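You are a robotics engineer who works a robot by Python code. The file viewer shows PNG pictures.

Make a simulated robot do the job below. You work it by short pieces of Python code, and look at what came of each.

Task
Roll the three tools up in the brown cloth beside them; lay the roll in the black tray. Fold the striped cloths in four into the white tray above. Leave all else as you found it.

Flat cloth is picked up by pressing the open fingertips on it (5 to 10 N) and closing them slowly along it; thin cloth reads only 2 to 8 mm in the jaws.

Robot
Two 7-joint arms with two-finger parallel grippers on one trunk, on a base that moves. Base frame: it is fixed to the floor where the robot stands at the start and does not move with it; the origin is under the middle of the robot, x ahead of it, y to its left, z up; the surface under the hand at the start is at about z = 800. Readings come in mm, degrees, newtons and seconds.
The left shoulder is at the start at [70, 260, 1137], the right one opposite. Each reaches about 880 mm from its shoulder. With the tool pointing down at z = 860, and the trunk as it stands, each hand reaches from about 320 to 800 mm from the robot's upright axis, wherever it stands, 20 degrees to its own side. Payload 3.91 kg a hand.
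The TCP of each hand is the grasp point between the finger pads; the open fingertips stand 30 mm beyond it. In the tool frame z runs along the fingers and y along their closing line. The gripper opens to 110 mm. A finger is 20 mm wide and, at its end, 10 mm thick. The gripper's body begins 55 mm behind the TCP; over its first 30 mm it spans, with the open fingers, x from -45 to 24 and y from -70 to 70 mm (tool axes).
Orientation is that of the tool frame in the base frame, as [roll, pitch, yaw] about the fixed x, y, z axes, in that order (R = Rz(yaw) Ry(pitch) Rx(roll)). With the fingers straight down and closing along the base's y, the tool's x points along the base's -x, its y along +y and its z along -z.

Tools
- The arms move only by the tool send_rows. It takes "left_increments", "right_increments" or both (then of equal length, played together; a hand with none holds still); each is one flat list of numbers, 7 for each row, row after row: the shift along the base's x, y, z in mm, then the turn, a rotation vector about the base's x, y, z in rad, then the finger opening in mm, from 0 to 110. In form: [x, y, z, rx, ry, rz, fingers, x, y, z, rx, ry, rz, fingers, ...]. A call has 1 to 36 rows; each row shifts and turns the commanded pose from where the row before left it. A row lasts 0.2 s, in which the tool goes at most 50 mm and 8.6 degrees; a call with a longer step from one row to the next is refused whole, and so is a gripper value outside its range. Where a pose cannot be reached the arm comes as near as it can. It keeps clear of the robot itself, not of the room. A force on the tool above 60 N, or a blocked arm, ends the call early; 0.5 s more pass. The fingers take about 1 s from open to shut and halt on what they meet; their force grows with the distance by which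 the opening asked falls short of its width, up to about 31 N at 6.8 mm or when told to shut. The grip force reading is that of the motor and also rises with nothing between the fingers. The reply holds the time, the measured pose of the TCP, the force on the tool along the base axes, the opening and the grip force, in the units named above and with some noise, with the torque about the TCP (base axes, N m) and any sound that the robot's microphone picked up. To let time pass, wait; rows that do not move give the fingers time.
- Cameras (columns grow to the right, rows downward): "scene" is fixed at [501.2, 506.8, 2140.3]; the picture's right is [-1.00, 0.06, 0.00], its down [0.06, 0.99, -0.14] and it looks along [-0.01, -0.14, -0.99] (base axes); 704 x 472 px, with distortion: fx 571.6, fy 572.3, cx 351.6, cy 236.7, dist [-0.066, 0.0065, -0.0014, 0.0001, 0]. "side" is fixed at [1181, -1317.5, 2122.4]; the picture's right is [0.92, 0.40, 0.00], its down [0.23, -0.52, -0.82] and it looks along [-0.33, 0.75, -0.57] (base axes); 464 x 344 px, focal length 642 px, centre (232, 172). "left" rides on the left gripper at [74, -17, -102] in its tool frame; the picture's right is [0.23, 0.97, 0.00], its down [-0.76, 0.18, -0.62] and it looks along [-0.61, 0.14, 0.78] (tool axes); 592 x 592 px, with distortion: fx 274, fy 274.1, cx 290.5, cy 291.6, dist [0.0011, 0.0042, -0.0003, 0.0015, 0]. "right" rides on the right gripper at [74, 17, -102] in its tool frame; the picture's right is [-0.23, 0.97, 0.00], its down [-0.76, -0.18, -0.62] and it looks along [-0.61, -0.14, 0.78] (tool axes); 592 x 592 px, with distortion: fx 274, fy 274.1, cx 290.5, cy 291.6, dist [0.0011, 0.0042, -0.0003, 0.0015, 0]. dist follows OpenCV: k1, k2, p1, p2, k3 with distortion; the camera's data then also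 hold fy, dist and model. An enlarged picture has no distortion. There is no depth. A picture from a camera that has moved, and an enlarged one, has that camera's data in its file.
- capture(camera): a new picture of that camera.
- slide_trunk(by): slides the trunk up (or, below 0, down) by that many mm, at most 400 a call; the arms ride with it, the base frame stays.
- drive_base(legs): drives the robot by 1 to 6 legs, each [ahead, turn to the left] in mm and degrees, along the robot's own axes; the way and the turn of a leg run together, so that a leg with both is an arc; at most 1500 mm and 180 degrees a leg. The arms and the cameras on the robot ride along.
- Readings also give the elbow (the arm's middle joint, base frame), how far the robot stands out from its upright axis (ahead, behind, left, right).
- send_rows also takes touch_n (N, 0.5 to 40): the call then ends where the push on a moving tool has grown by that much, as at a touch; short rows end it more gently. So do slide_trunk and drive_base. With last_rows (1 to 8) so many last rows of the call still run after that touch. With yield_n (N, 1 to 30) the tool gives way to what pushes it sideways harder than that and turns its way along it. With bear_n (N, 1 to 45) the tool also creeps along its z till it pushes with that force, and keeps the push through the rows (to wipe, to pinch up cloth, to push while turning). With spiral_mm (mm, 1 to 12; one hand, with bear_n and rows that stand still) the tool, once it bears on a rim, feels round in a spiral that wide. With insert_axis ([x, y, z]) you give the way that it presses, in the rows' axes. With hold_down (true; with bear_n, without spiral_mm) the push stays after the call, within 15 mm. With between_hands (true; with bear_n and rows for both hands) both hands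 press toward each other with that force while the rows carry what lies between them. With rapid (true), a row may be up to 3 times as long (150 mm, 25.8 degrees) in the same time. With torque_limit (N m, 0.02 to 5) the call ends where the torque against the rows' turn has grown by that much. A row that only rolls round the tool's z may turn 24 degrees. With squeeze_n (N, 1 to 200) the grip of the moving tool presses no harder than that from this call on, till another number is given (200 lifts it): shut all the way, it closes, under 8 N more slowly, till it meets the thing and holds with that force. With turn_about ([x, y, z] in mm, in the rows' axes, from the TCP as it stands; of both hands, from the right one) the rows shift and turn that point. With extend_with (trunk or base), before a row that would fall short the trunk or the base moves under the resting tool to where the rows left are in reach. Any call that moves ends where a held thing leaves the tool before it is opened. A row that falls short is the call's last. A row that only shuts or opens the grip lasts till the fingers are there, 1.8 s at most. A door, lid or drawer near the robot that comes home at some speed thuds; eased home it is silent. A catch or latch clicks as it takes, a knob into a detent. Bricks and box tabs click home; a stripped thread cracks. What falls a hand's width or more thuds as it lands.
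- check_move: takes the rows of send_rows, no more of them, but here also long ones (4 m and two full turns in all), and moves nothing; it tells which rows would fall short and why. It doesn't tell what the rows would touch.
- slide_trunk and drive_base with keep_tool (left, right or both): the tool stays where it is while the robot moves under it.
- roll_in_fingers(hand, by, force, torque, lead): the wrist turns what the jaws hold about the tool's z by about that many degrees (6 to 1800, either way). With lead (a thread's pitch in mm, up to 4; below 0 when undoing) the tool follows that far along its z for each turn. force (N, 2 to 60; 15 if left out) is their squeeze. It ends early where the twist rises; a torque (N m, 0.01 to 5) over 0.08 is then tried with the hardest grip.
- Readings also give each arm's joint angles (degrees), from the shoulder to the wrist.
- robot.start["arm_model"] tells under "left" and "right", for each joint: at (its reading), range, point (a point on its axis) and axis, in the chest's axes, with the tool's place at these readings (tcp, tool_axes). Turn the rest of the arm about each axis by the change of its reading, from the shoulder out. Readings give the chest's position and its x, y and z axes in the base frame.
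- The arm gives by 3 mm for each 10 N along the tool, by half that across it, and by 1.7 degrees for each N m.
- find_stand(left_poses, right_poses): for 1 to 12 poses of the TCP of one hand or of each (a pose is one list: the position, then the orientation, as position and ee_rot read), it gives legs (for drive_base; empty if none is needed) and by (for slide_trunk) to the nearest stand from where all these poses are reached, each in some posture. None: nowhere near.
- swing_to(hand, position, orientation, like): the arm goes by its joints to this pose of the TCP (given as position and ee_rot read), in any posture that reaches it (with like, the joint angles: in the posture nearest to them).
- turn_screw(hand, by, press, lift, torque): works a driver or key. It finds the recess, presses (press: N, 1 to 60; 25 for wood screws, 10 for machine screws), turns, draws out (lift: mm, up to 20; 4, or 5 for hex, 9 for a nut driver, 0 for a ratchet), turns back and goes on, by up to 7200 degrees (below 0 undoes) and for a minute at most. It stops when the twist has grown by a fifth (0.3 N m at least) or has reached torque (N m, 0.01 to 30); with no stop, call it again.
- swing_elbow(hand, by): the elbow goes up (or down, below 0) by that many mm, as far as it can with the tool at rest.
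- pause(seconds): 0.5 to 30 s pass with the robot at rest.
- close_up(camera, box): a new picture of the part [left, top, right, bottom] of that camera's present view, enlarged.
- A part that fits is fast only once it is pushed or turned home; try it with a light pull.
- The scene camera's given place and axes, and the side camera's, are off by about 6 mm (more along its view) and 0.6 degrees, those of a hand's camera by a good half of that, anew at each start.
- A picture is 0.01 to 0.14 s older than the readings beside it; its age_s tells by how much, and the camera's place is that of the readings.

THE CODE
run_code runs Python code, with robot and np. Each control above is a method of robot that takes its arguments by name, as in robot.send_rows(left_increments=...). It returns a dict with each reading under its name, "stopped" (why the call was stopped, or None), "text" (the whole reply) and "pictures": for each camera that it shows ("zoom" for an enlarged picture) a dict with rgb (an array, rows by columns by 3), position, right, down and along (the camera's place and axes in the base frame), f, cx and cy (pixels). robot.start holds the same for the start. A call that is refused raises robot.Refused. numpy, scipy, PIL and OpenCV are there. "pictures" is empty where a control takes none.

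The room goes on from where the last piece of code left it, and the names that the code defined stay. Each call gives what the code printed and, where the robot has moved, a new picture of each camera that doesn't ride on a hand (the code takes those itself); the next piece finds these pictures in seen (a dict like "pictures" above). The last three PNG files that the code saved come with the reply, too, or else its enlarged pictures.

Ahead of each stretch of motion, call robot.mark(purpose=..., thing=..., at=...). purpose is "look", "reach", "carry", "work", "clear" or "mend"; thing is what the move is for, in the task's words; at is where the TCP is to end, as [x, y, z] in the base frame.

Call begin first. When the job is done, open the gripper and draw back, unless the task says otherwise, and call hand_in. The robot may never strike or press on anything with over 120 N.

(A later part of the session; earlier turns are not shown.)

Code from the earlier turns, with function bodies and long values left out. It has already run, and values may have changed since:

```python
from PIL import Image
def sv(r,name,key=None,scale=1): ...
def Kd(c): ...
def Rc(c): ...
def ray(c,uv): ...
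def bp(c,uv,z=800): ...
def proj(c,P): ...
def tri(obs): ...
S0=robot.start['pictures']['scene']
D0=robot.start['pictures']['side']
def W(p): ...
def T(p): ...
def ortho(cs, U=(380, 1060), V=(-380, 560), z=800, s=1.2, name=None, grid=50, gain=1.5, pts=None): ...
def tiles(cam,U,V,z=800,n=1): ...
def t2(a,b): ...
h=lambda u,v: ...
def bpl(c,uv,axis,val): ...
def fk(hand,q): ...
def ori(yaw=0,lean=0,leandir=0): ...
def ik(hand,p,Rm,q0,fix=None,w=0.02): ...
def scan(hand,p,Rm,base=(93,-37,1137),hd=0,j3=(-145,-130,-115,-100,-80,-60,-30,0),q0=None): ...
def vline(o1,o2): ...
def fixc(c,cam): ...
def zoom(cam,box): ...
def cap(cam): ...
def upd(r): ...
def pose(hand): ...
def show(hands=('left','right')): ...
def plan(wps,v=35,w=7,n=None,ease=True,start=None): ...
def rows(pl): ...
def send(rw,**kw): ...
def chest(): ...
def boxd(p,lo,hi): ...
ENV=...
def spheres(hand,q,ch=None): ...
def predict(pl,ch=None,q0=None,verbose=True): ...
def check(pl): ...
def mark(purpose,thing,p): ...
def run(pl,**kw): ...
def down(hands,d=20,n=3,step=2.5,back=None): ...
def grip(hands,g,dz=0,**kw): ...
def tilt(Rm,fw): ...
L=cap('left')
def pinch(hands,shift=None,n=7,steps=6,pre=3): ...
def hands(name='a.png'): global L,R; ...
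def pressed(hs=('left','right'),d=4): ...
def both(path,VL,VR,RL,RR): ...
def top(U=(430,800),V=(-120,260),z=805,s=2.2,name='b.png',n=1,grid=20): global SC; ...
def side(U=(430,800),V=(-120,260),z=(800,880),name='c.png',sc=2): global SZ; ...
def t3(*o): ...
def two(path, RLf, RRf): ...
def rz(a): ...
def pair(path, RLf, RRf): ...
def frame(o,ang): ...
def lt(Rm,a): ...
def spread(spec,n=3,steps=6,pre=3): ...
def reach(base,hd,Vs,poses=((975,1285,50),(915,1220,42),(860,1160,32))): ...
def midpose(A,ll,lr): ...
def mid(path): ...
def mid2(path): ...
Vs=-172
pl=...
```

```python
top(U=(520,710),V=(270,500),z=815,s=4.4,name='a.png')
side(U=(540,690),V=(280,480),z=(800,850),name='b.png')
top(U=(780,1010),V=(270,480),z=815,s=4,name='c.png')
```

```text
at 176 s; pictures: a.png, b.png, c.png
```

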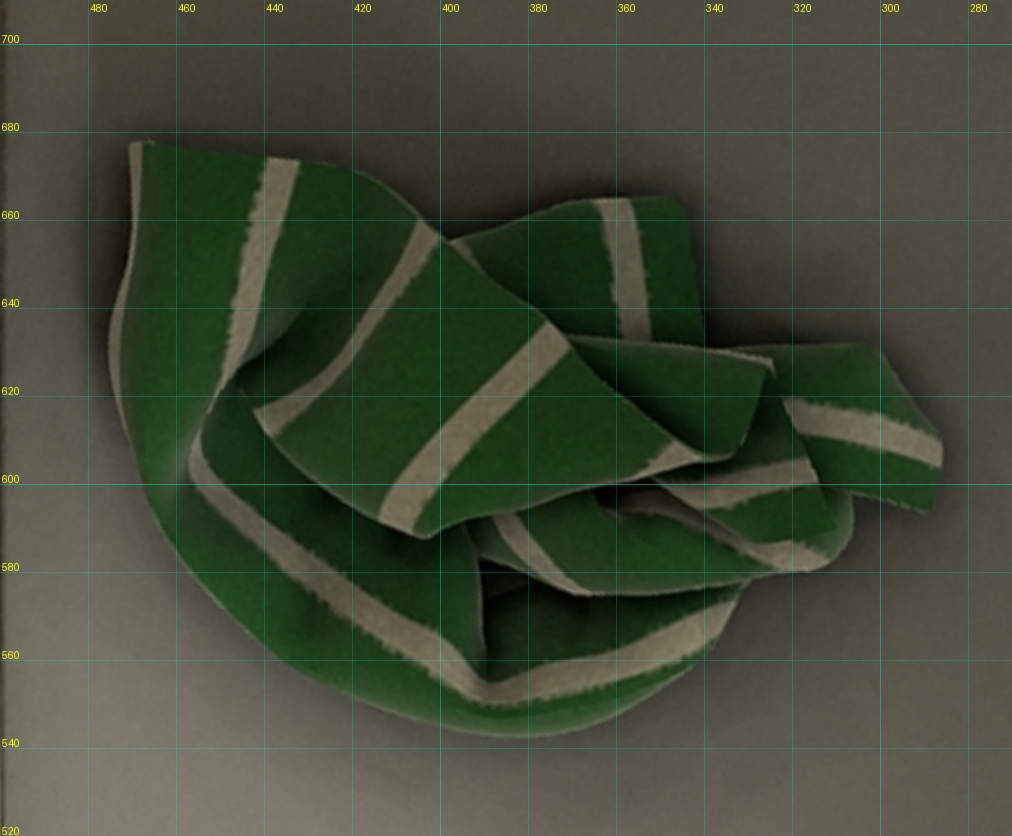

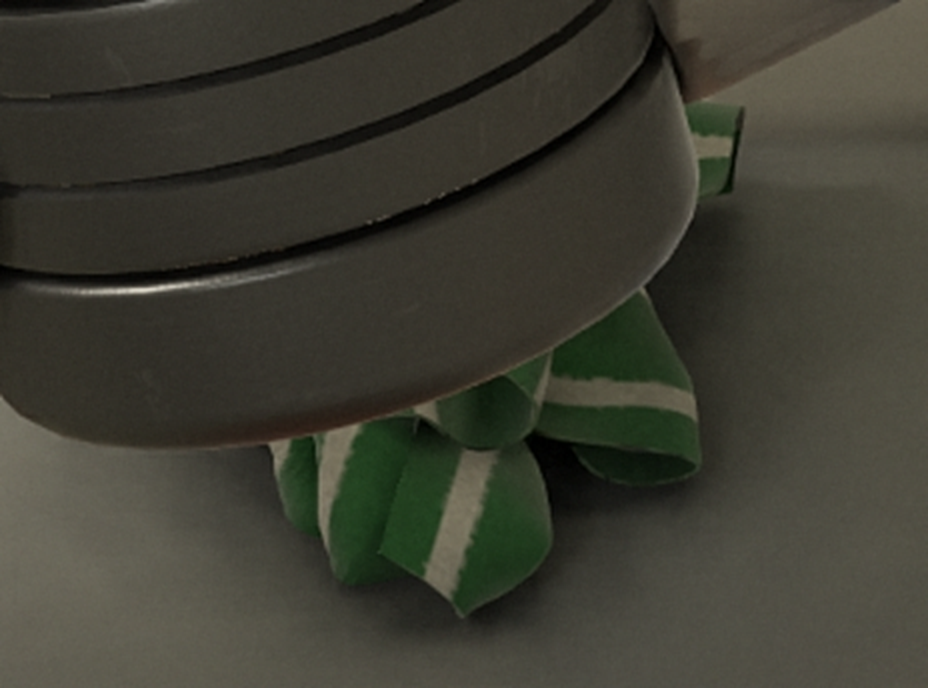

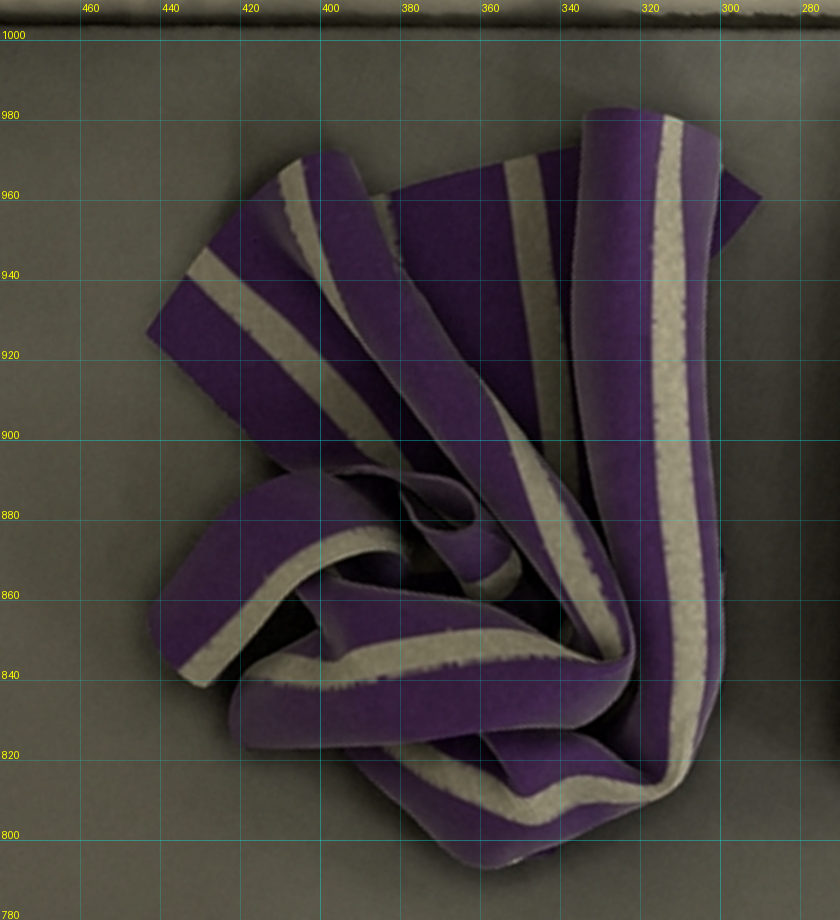

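```python
def opix(x,y,U,V,s,z): return W([U[1]-y/s,V[1]-x/s,z])
Sfix=fixc(S0,'scene')
def spx(x,y,U,V,s,z): return (Sfix,tuple(proj(Sfix,opix(x,y,U,V,s,z))[0]))
g=((520,710),(270,500),4.4,815)
print('corner',t3(spx(931,513,*g),(SZ,h(380,552))))
print('stripe end',t3(spx(942,452,*g),(SZ,h(441,592))))
print('side edge',t3(spx(855,494,*g),(SZ,h(417,432))))
print('far edge',t3(spx(870,345,*g),(SZ,h(550,535))))
print('tip',T(bp(SZ,h(462,617),802)),T(bp(SZ,h(462,617),812)))
```

```text
corner (array([592.3, 288.4, 823.5]), array([1.4, 1.4]))
stripe end (array([605.8, 285.9, 815. ]), array([1.4, 1.4]))
side edge (array([598.7, 305.3, 844. ]), array([0.2, 0.2]))
far edge (array([629.8, 302.2, 819.6]), array([1.8, 1.8]))
tip [609.05619223 295.67385943 802.        ] [609.04866224 280.79647775 812.        ]
at 176 s; pictures: none, as the robot has not moved
```

```python
GL=ori(-90,16,90)
pl=plan({'left':[((860,-90,1260),tilt(ori(-90,10,-90),44),24),((700,60,1170),tilt(ori(-90),26),30),((620,230,960),tilt(ori(-90,12,90),6),30),((601,288,865),GL,30)],
         'right':[((860,-230,1260),tilt(ori(-270,16,90),44),24),((700,-250,1170),tilt(ori(-270,25,90),26),36),((620,-240,1020),tilt(ori(-270,42,90),10),44),((590,-220,960),ori(-270,50,90),44)]},v=40)
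predict(pl); check(pl)
```

```text
left rows 20 ik err 0.0 q [  93.   37. -125.  113.  -73.  -15.   75.] elbow [ 549.  395. 1278.] {'wfront': (57, 'body', 1)}
right rows 20 ik err 0.0 q [  78.   57. -102.  121.  -31.    9.   60.] elbow [ 467. -636. 1225.] {'wallB': (60, 'body', 1), 'wright': (54, 'body', 1)}
 arm-arm (52, 'body', 'body', 0)
every row is in reach
at 176 s; pictures: scene, side
```

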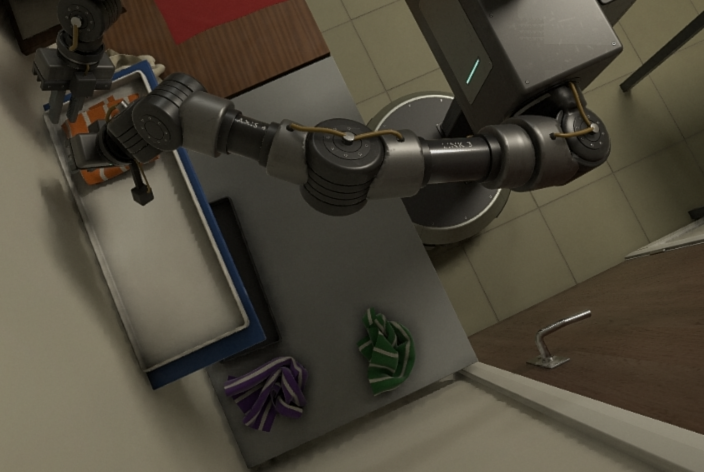

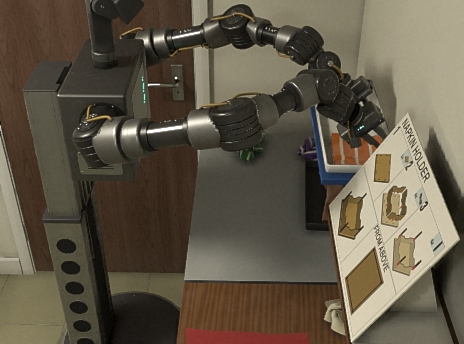

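```python
mark('reach','the green striped cloth',(601,290,806)); run(pl); show(); hands()
top(U=(790,1020),V=(-290,-60),z=1165,s=3.8)
ortho([L],U=(540,680),V=(250,390),s=5,z=820,name='c.png',grid=20,gain=1.5);
```

```text
left tip [600.7 288.5 863.9] z [-0.    0.27 -0.96] x [-0.    0.96  0.27] gap 28.8 grip 0.0 F [-0.1 -0.6  0.2] elbow [ 553.  388. 1290.] q [  96.   36. -130.  113.  -69.  -14.   75.]
right tip [ 590.4 -220.1  959.6] z [ 0.    0.77 -0.64] x [-0.   -0.64 -0.77] gap 43.2 grip 0.1 F [-0.6  1.1  0.4] elbow [ 465. -637. 1222.] q [  77.   58. -101.  121.  -31.    8.   59.]
stopped None t 180.7
at 181 s; pictures: scene, side, a.png, b.png, c.png
```

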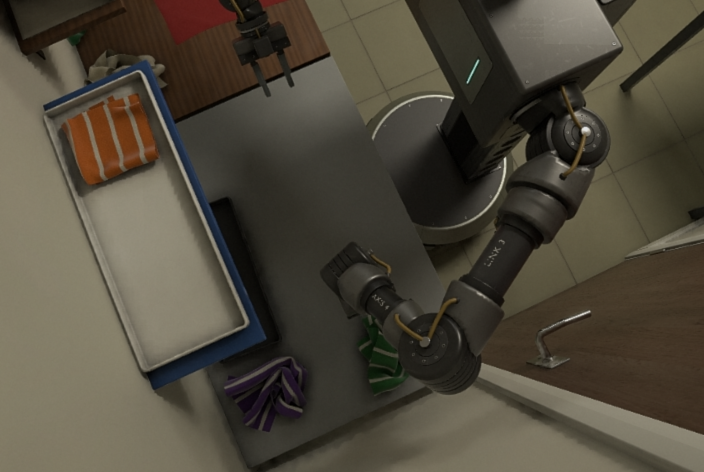

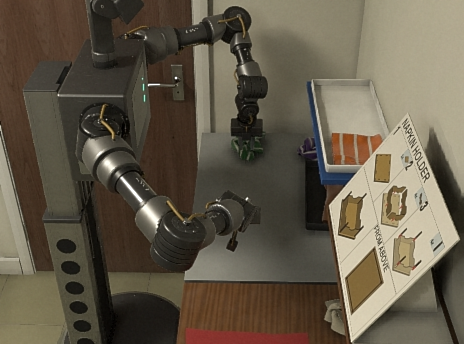

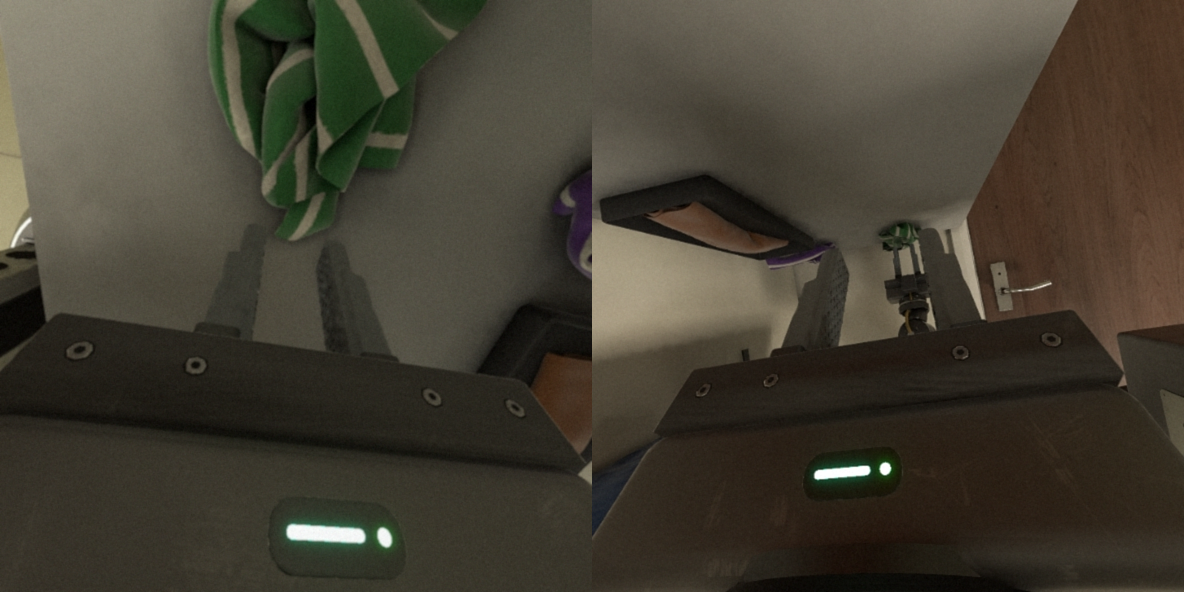

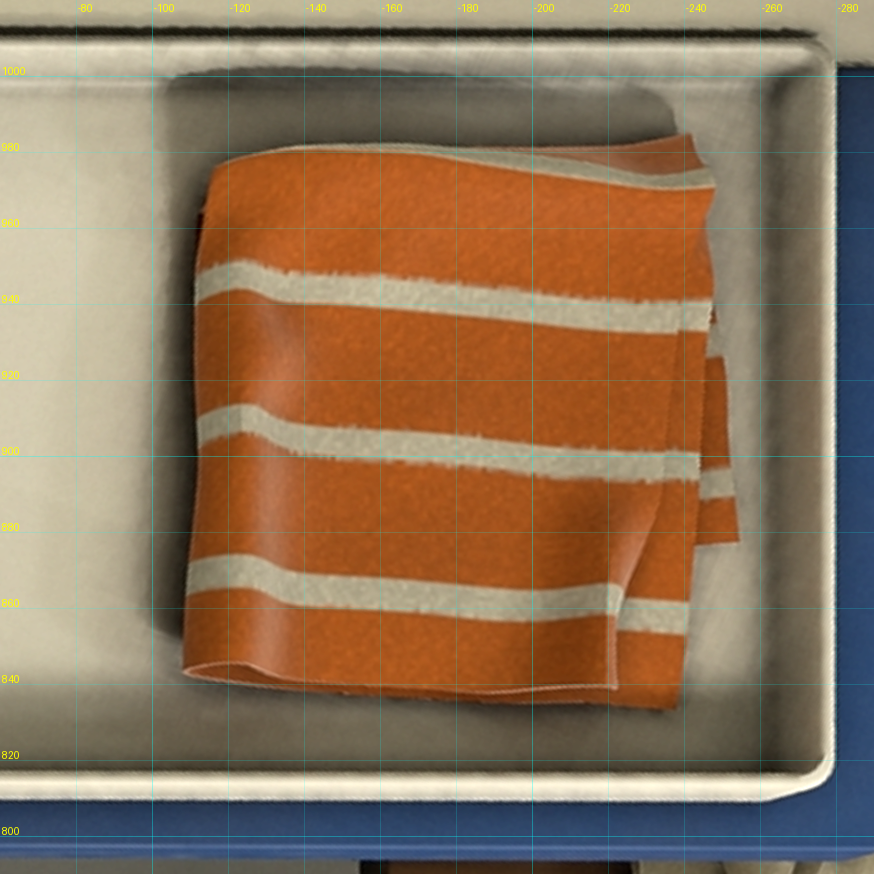

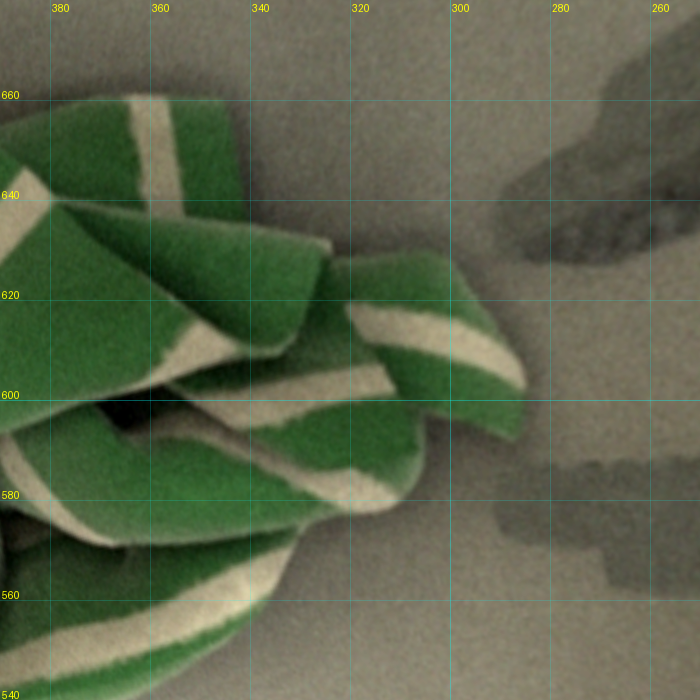

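```python
side(U=(820,990),V=(-260,-100),z=(1158,1185),name='a.png')
top(U=(820,1000),V=(-275,-200),z=1162,s=5.5,name='b.png',grid=0)
```

```text
at 181 s; pictures: a.png, b.png
```

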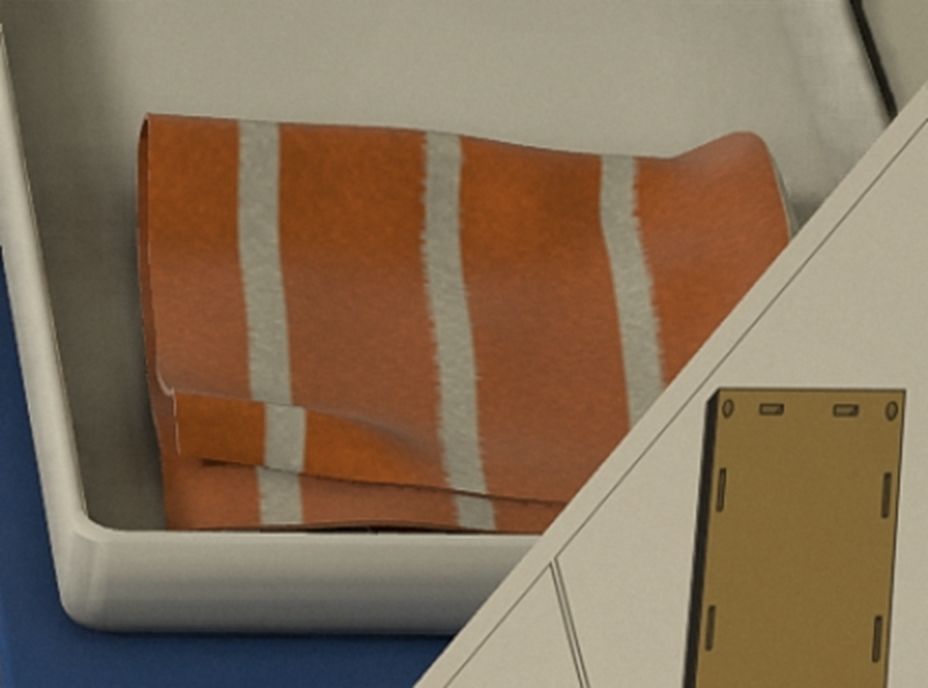

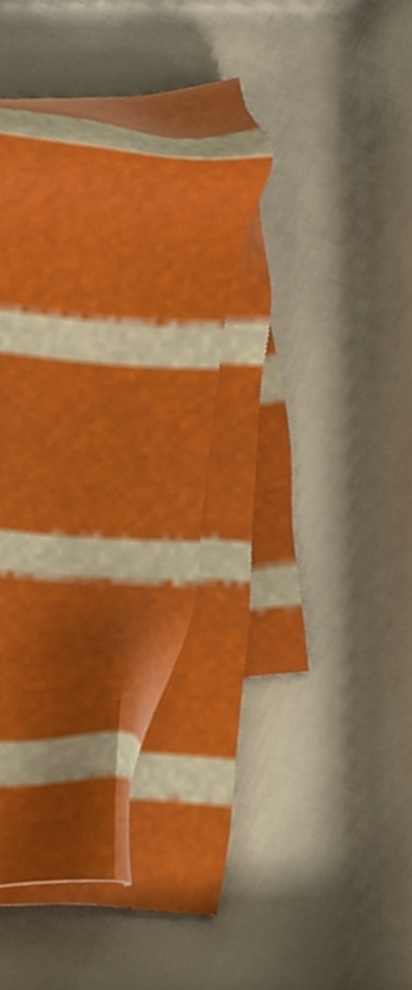

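```python
run(plan({'left':[((602,290,830),None,30),((602,291,807),None,30)]},v=14)); 
hands('b.png')
mark('work','the green striped cloth',(602,291,804))
r=pinch(['left'],n=5,steps=6,pre=3); show(['left']); hands(); side(U=(540,690),V=(260,440),z=(800,850))
```

```text
left tip [603.  291.4 806. ] z [ 0.01  0.28 -0.96] x [-0.    0.96  0.28] gap 1.8 grip 30.6 F [ 1.6 -0.9  6.3] elbow [ 552.  386. 1236.] q [  86.   35. -127.  105.  -67.  -19.   70.]
stopped None t 185.5
at 186 s; pictures: scene, side, b.png, a.png, c.png
```

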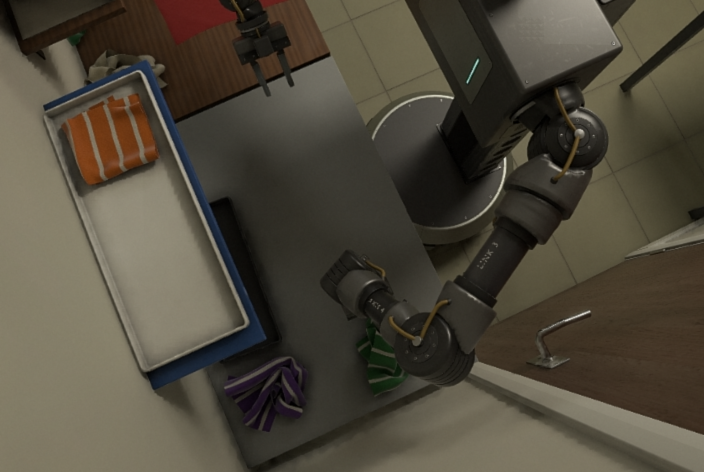

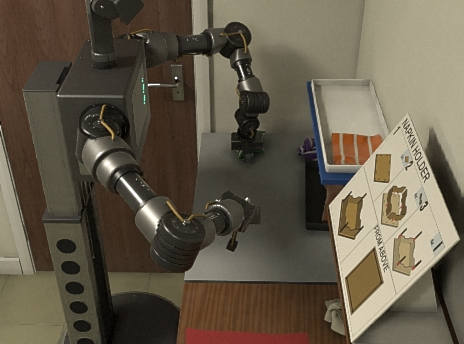

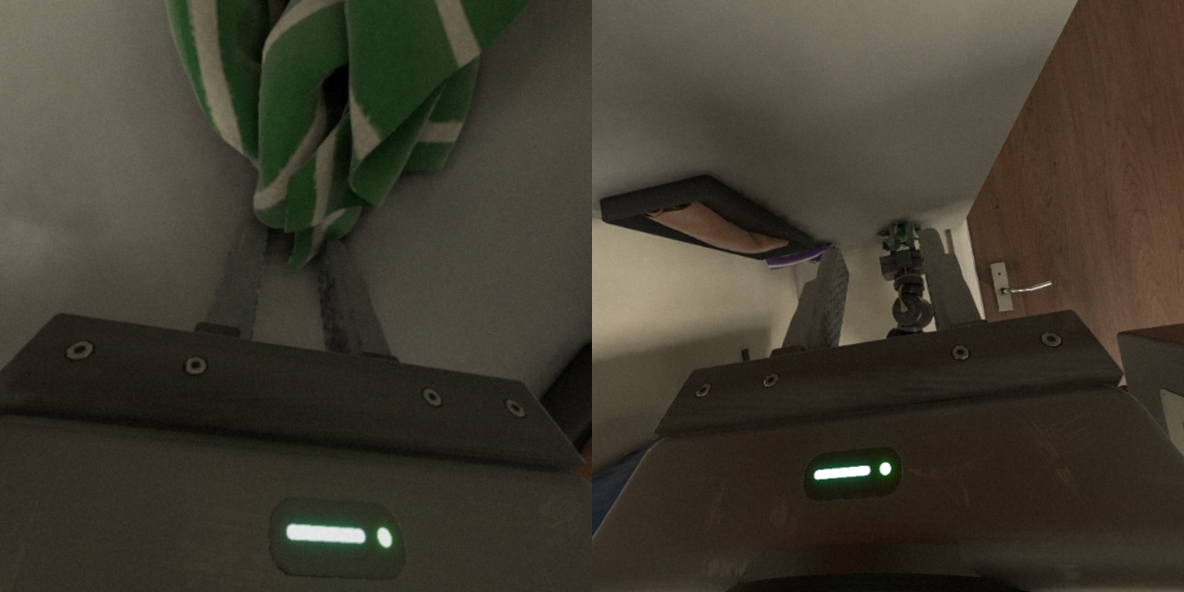

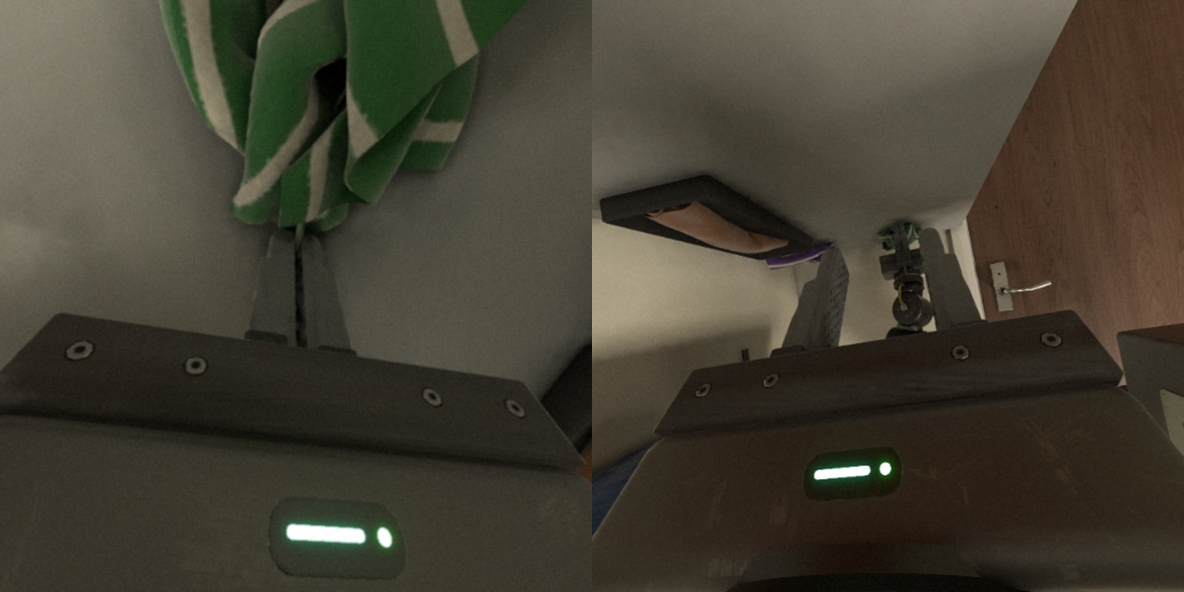

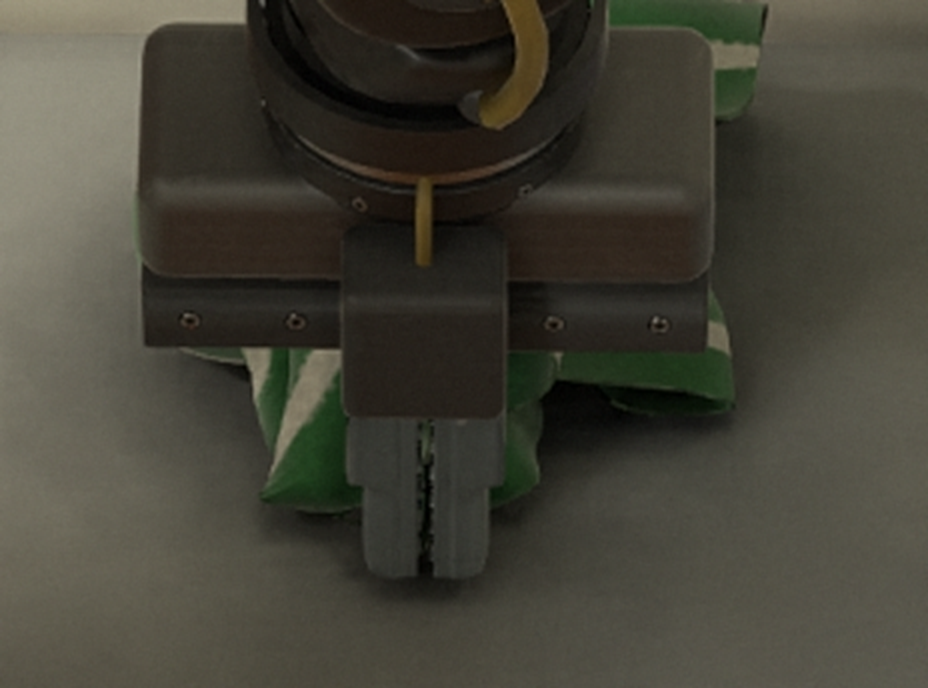

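```python
pl=plan({'left':[((603,280,880),None,0),((600,190,1060),ori(-90,6,90),0),((595,30,1205),ori(-90,12,-90),0)]},v=30,start=pressed(['left']))
predict(pl); check(pl); mark('work','the green striped cloth',(595,30,1205)); run(pl); robot.pause(seconds=1); show(); hands(); side(U=(500,700),V=(-40,100),z=(800,1220)); top(U=(480,720),V=(-100,160),z=930,s=3.5)
```

```text
left rows 18 ik err 0.0 q [126.  26. -95. 118. -71.  33.  98.] elbow [ 518.  327. 1482.] {}
every row is in reach
left tip [ 594.    28.9 1207. ] z [-0.01 -0.21 -0.98] x [-0.    0.98 -0.21] gap 1.8 grip 31.2 F [ 0.2 -0.4 -0.1] elbow [ 505.  324. 1502.] q [ 130.   26. -101.  118.  -64.   34.  100.]
right tip [ 590.5 -220.2  959.9] z [ 0.    0.77 -0.64] x [-0.   -0.64 -0.77] gap 43.2 grip 0.0 F [-0.6  1.2  0.4] elbow [ 465. -637. 1222.] q [  77.   58. -101.  121.  -31.    8.   60.]
stopped None t 189.5
at 192 s; pictures: scene, side, a.png, c.png, b.png
```

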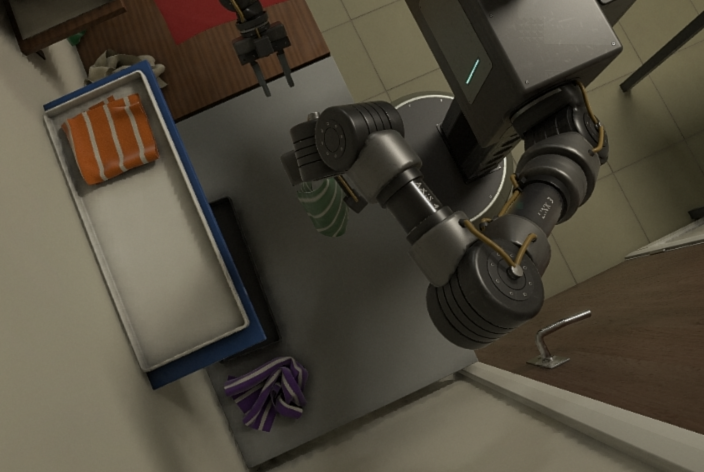

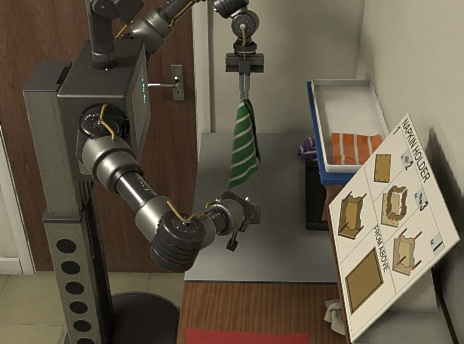

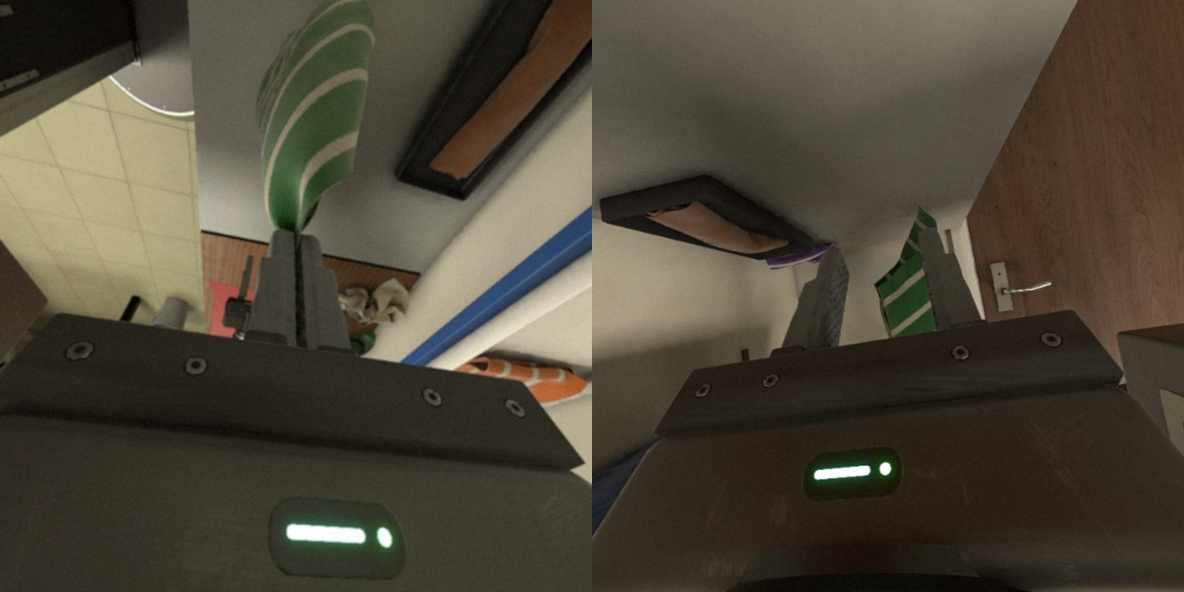

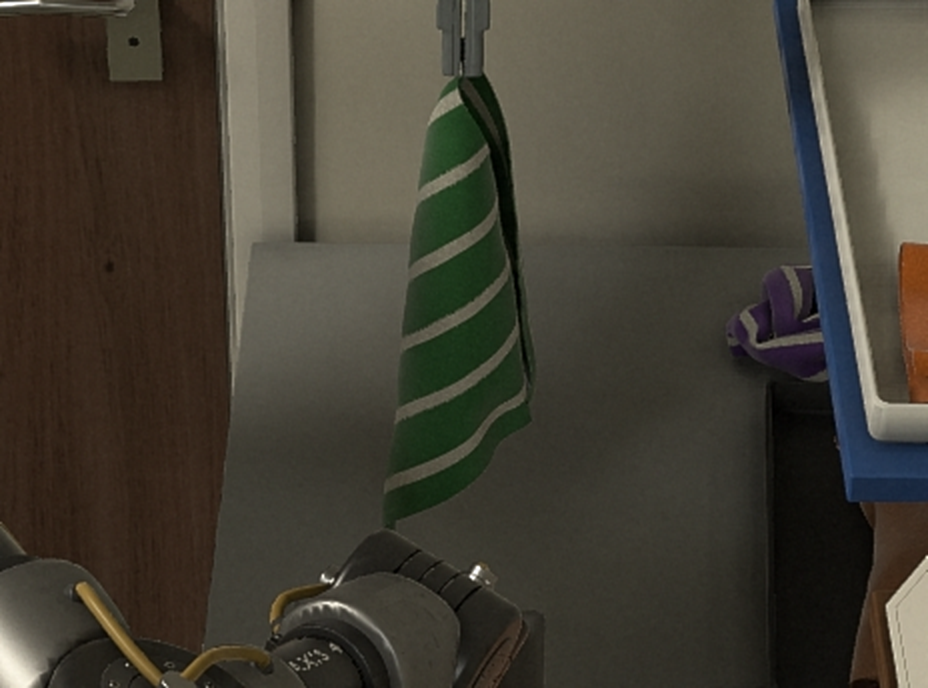

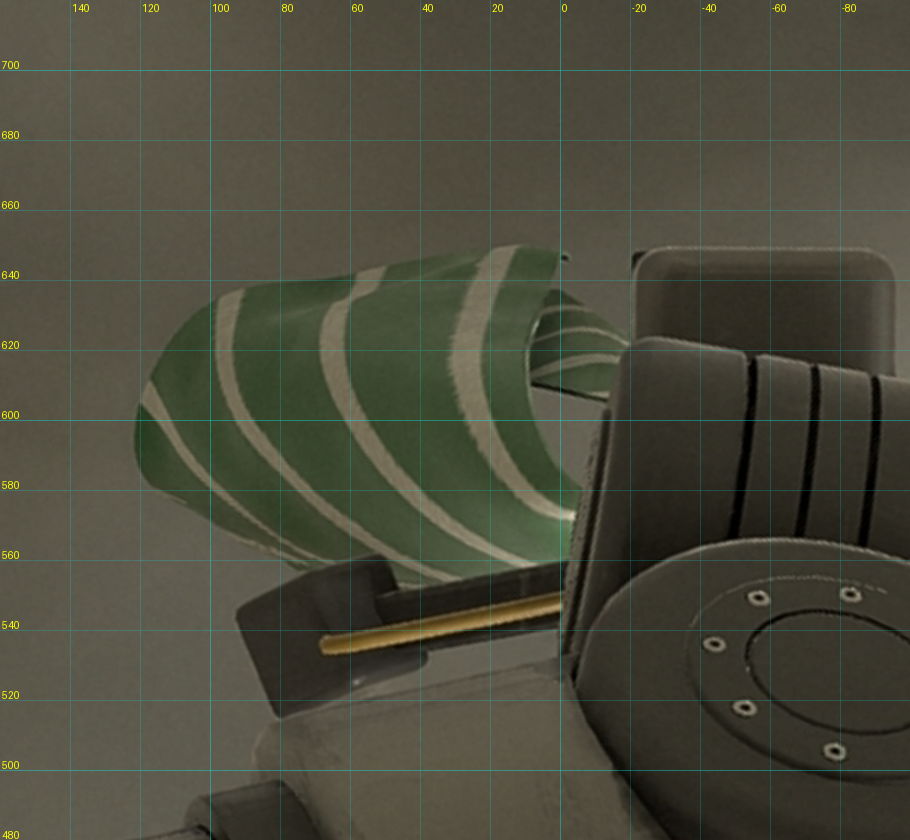

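```python
Zr=zoom('right',[250,190,400,340]); Image.fromarray(Zr['rgb']).resize((888,888),Image.LANCZOS).save('a.png')
q=proj(D0,[W([620,10,930])])[0]; Zt=zoom('side',[q[0]-40,q[1]-30,q[0]+40,q[1]+30]); Image.fromarray(Zt['rgb']).resize((928,688),Image.LANCZOS).save('b.png')
Zl=zoom('left',[210,0,450,240]); Image.fromarray(Zl['rgb']).resize((888,888),Image.LANCZOS).save('c.png')
```

```text
at 196 s; pictures: a.png, b.png, c.png
```

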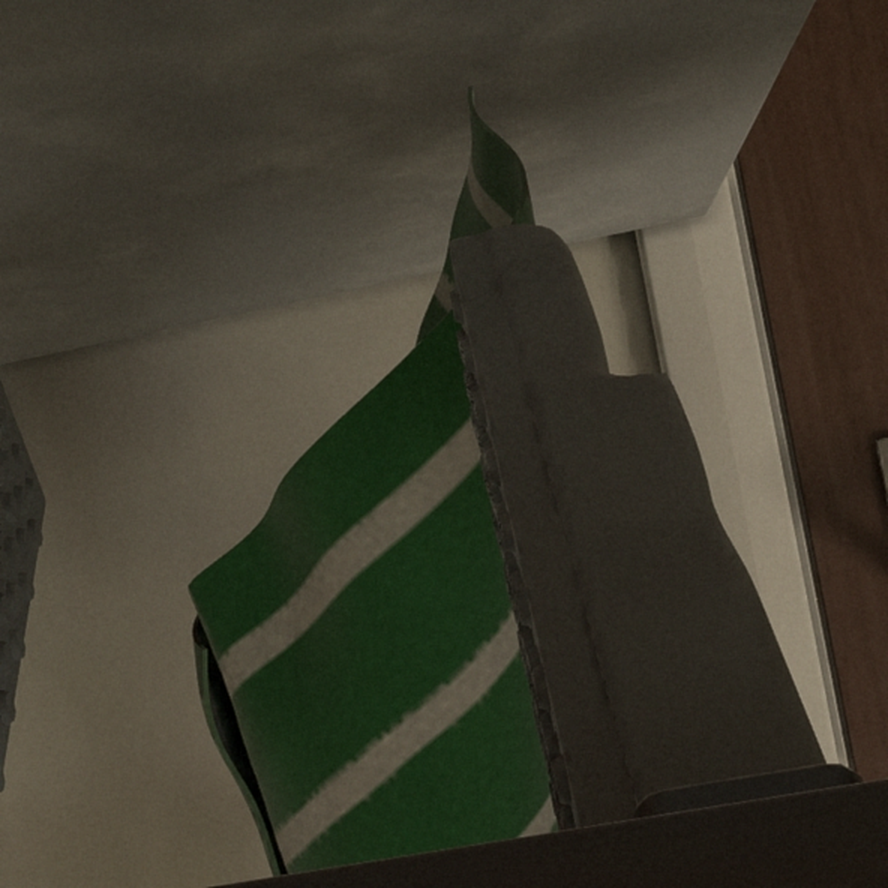

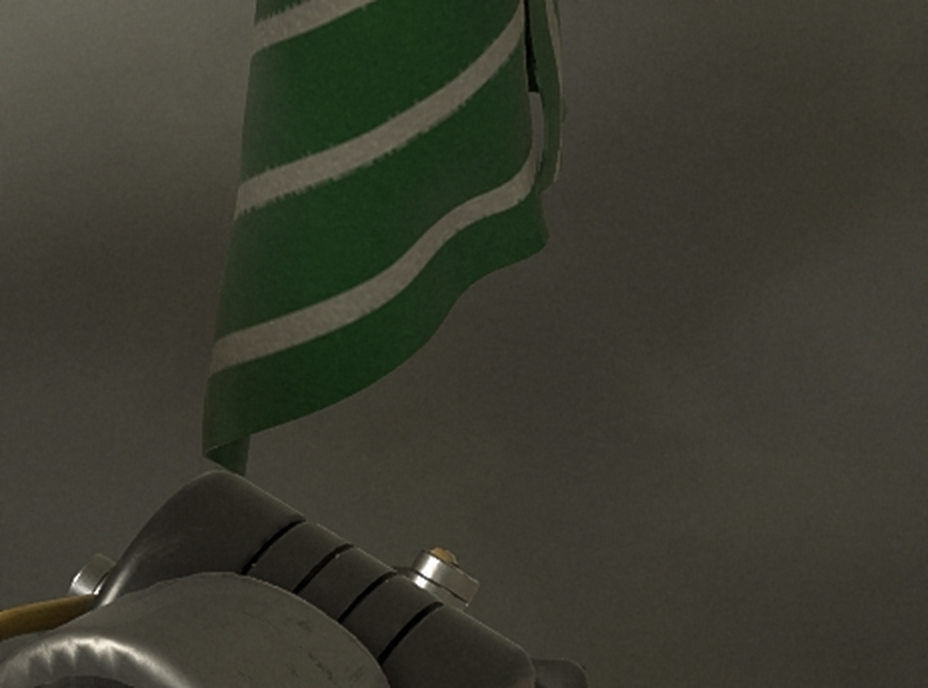

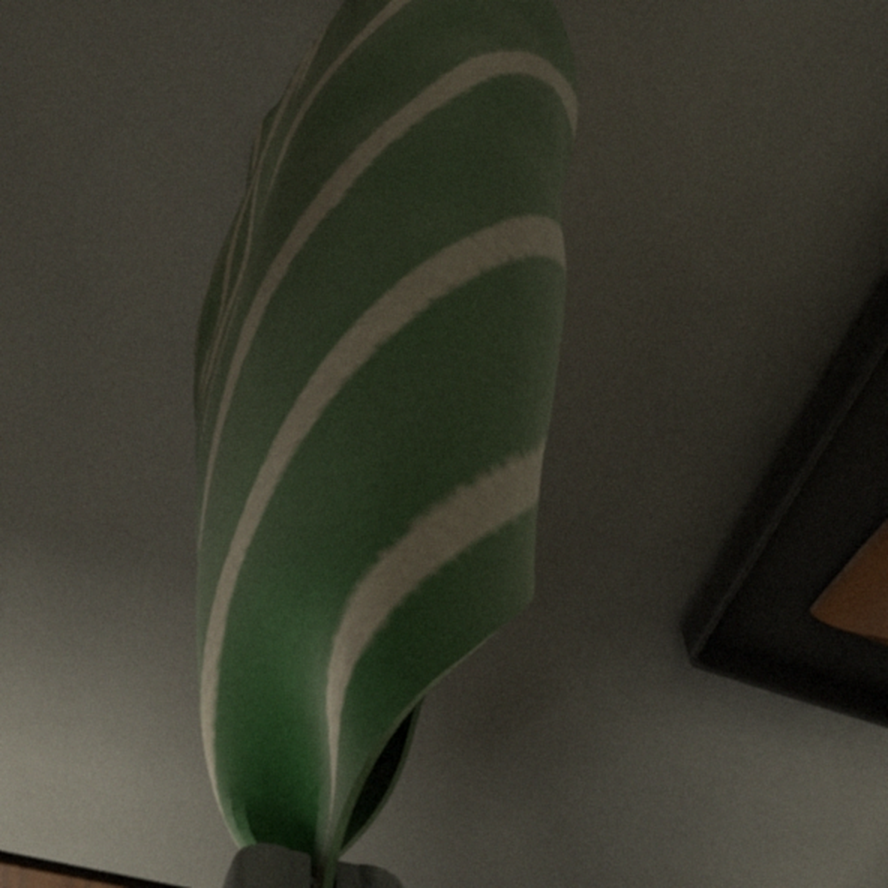

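```python
k=888/592
g=((480,720),(-100,160),3.5,930)
print('outer corner R+side',t3((Zr,(197/k,620/k)),(Zt,h(548,192))))
print('outer corner R+scene',t3((Zr,(197/k,620/k)),spx(568,258,*g)))
print('outer corner side+scene',t3((Zt,h(548,192)),spx(568,258,*g)))
print('inner bottom silhouette',t3((Zr,(189/k,587/k)),(Zt,h(548,240))))
print('L cam kink + scene',t3((Zl,(533/k,598/k)),spx(557,252,*g)))
print('lowest',t3((Zr,(471/k,87/k)),(Zt,h(243,476))))
q=proj(Sfix,[W([630,10,950])])[0]; Zs=zoom('scene',[q[0]-45,q[1]-35,q[0]+55,q[1]+35]); Image.fromarray(np.clip(Zs['rgb']*1.7,0,255).astype(np.uint8)).resize((1408,948),Image.LANCZOS).save('a.png')
Zr2=zoom('right',[260,260,330,330]); Image.fromarray(np.clip(Zr2['rgb']*2.2,0,255).astype(np.uint8)).save('b.png')
Zt2=zoom('side',[225,110,285,185]); Image.fromarray(np.clip(Zt2['rgb']*2.,0,255).astype(np.uint8)).resize((928,688),Image.LANCZOS).save('c.png')
```

```text
outer corner R+side (array([637.5,  13.7, 976.4]), array([1.7, 1.7]))
outer corner R+scene (array([642.5,   9.5, 976.2]), array([4., 4.]))
outer corner side+scene (array([641.1,   9.7, 979.7]), array([5.3, 5.3]))
inner bottom silhouette (array([636.8,   2. , 968.7]), array([0.8, 0.8]))
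L cam kink + scene (array([ 646.1,   31.6, 1074.4]), array([3.8, 3.8]))
lowest (array([551.1,  45. , 854.3]), array([0.7, 0.7]))
at 197 s; pictures: a.png, b.png, c.png
```

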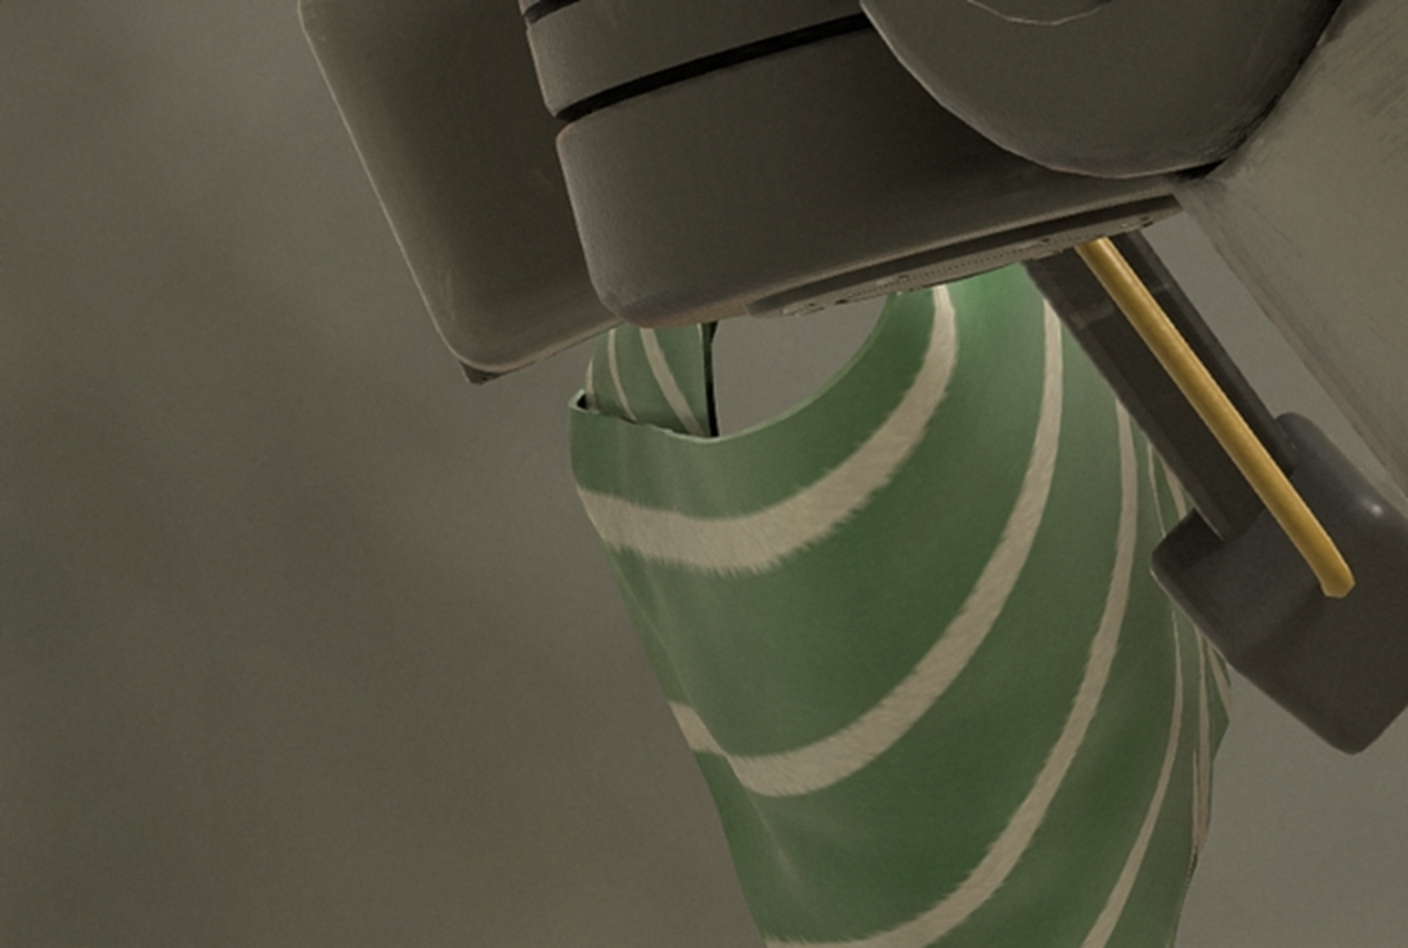

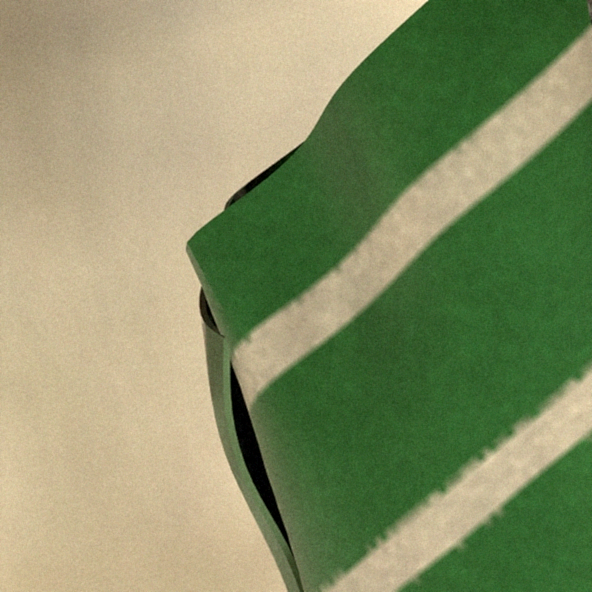

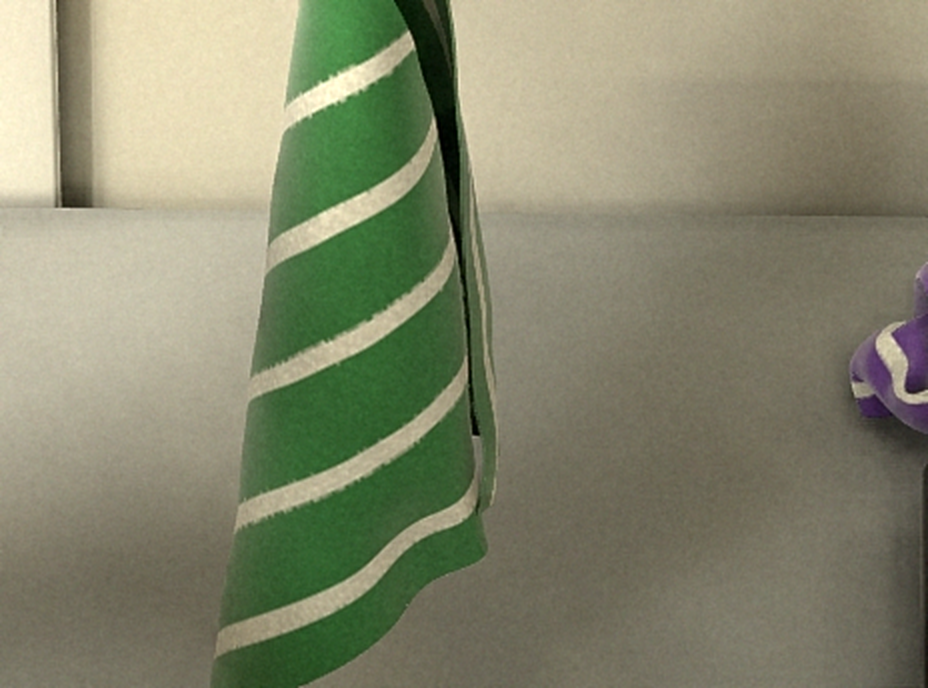

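```python
RH=ori(-270,76,90)
pl=plan({'right':[((630,-130,1030),ori(-270,66,90),34),((652,-50,1078),RH,32),((652,-18,1072),None,32)]},v=30)
predict(pl); check(pl); mark('reach','the green striped cloth',(652,35,988)); run(pl); show(['right']); hands()
Zr=zoom('right',[200,150,400,350]); Image.fromarray(np.clip(Zr['rgb']*1.8,0,255).astype(np.uint8)).resize((888,888),Image.LANCZOS).save('b.png')
side(U=(560,700),V=(-40,60),z=(950,1180))
```

```text
right rows 10 ik err 0.0 q [ 72.  34. -90. 109. -13.  10.  69.] elbow [ 556. -521. 1176.] {}
every row is in reach
right tip [ 651.4  -17.2 1072. ] z [ 0.    0.97 -0.24] x [ 0.   -0.24 -0.97] gap 33.2 grip 0.1 F [-1.3  1.5  0.4] elbow [ 555. -521. 1173.] q [ 72.  34. -89. 109. -14.  10.  69.]
stopped None t 199.4
at 199 s; pictures: scene, side, a.png, b.png, c.png
```

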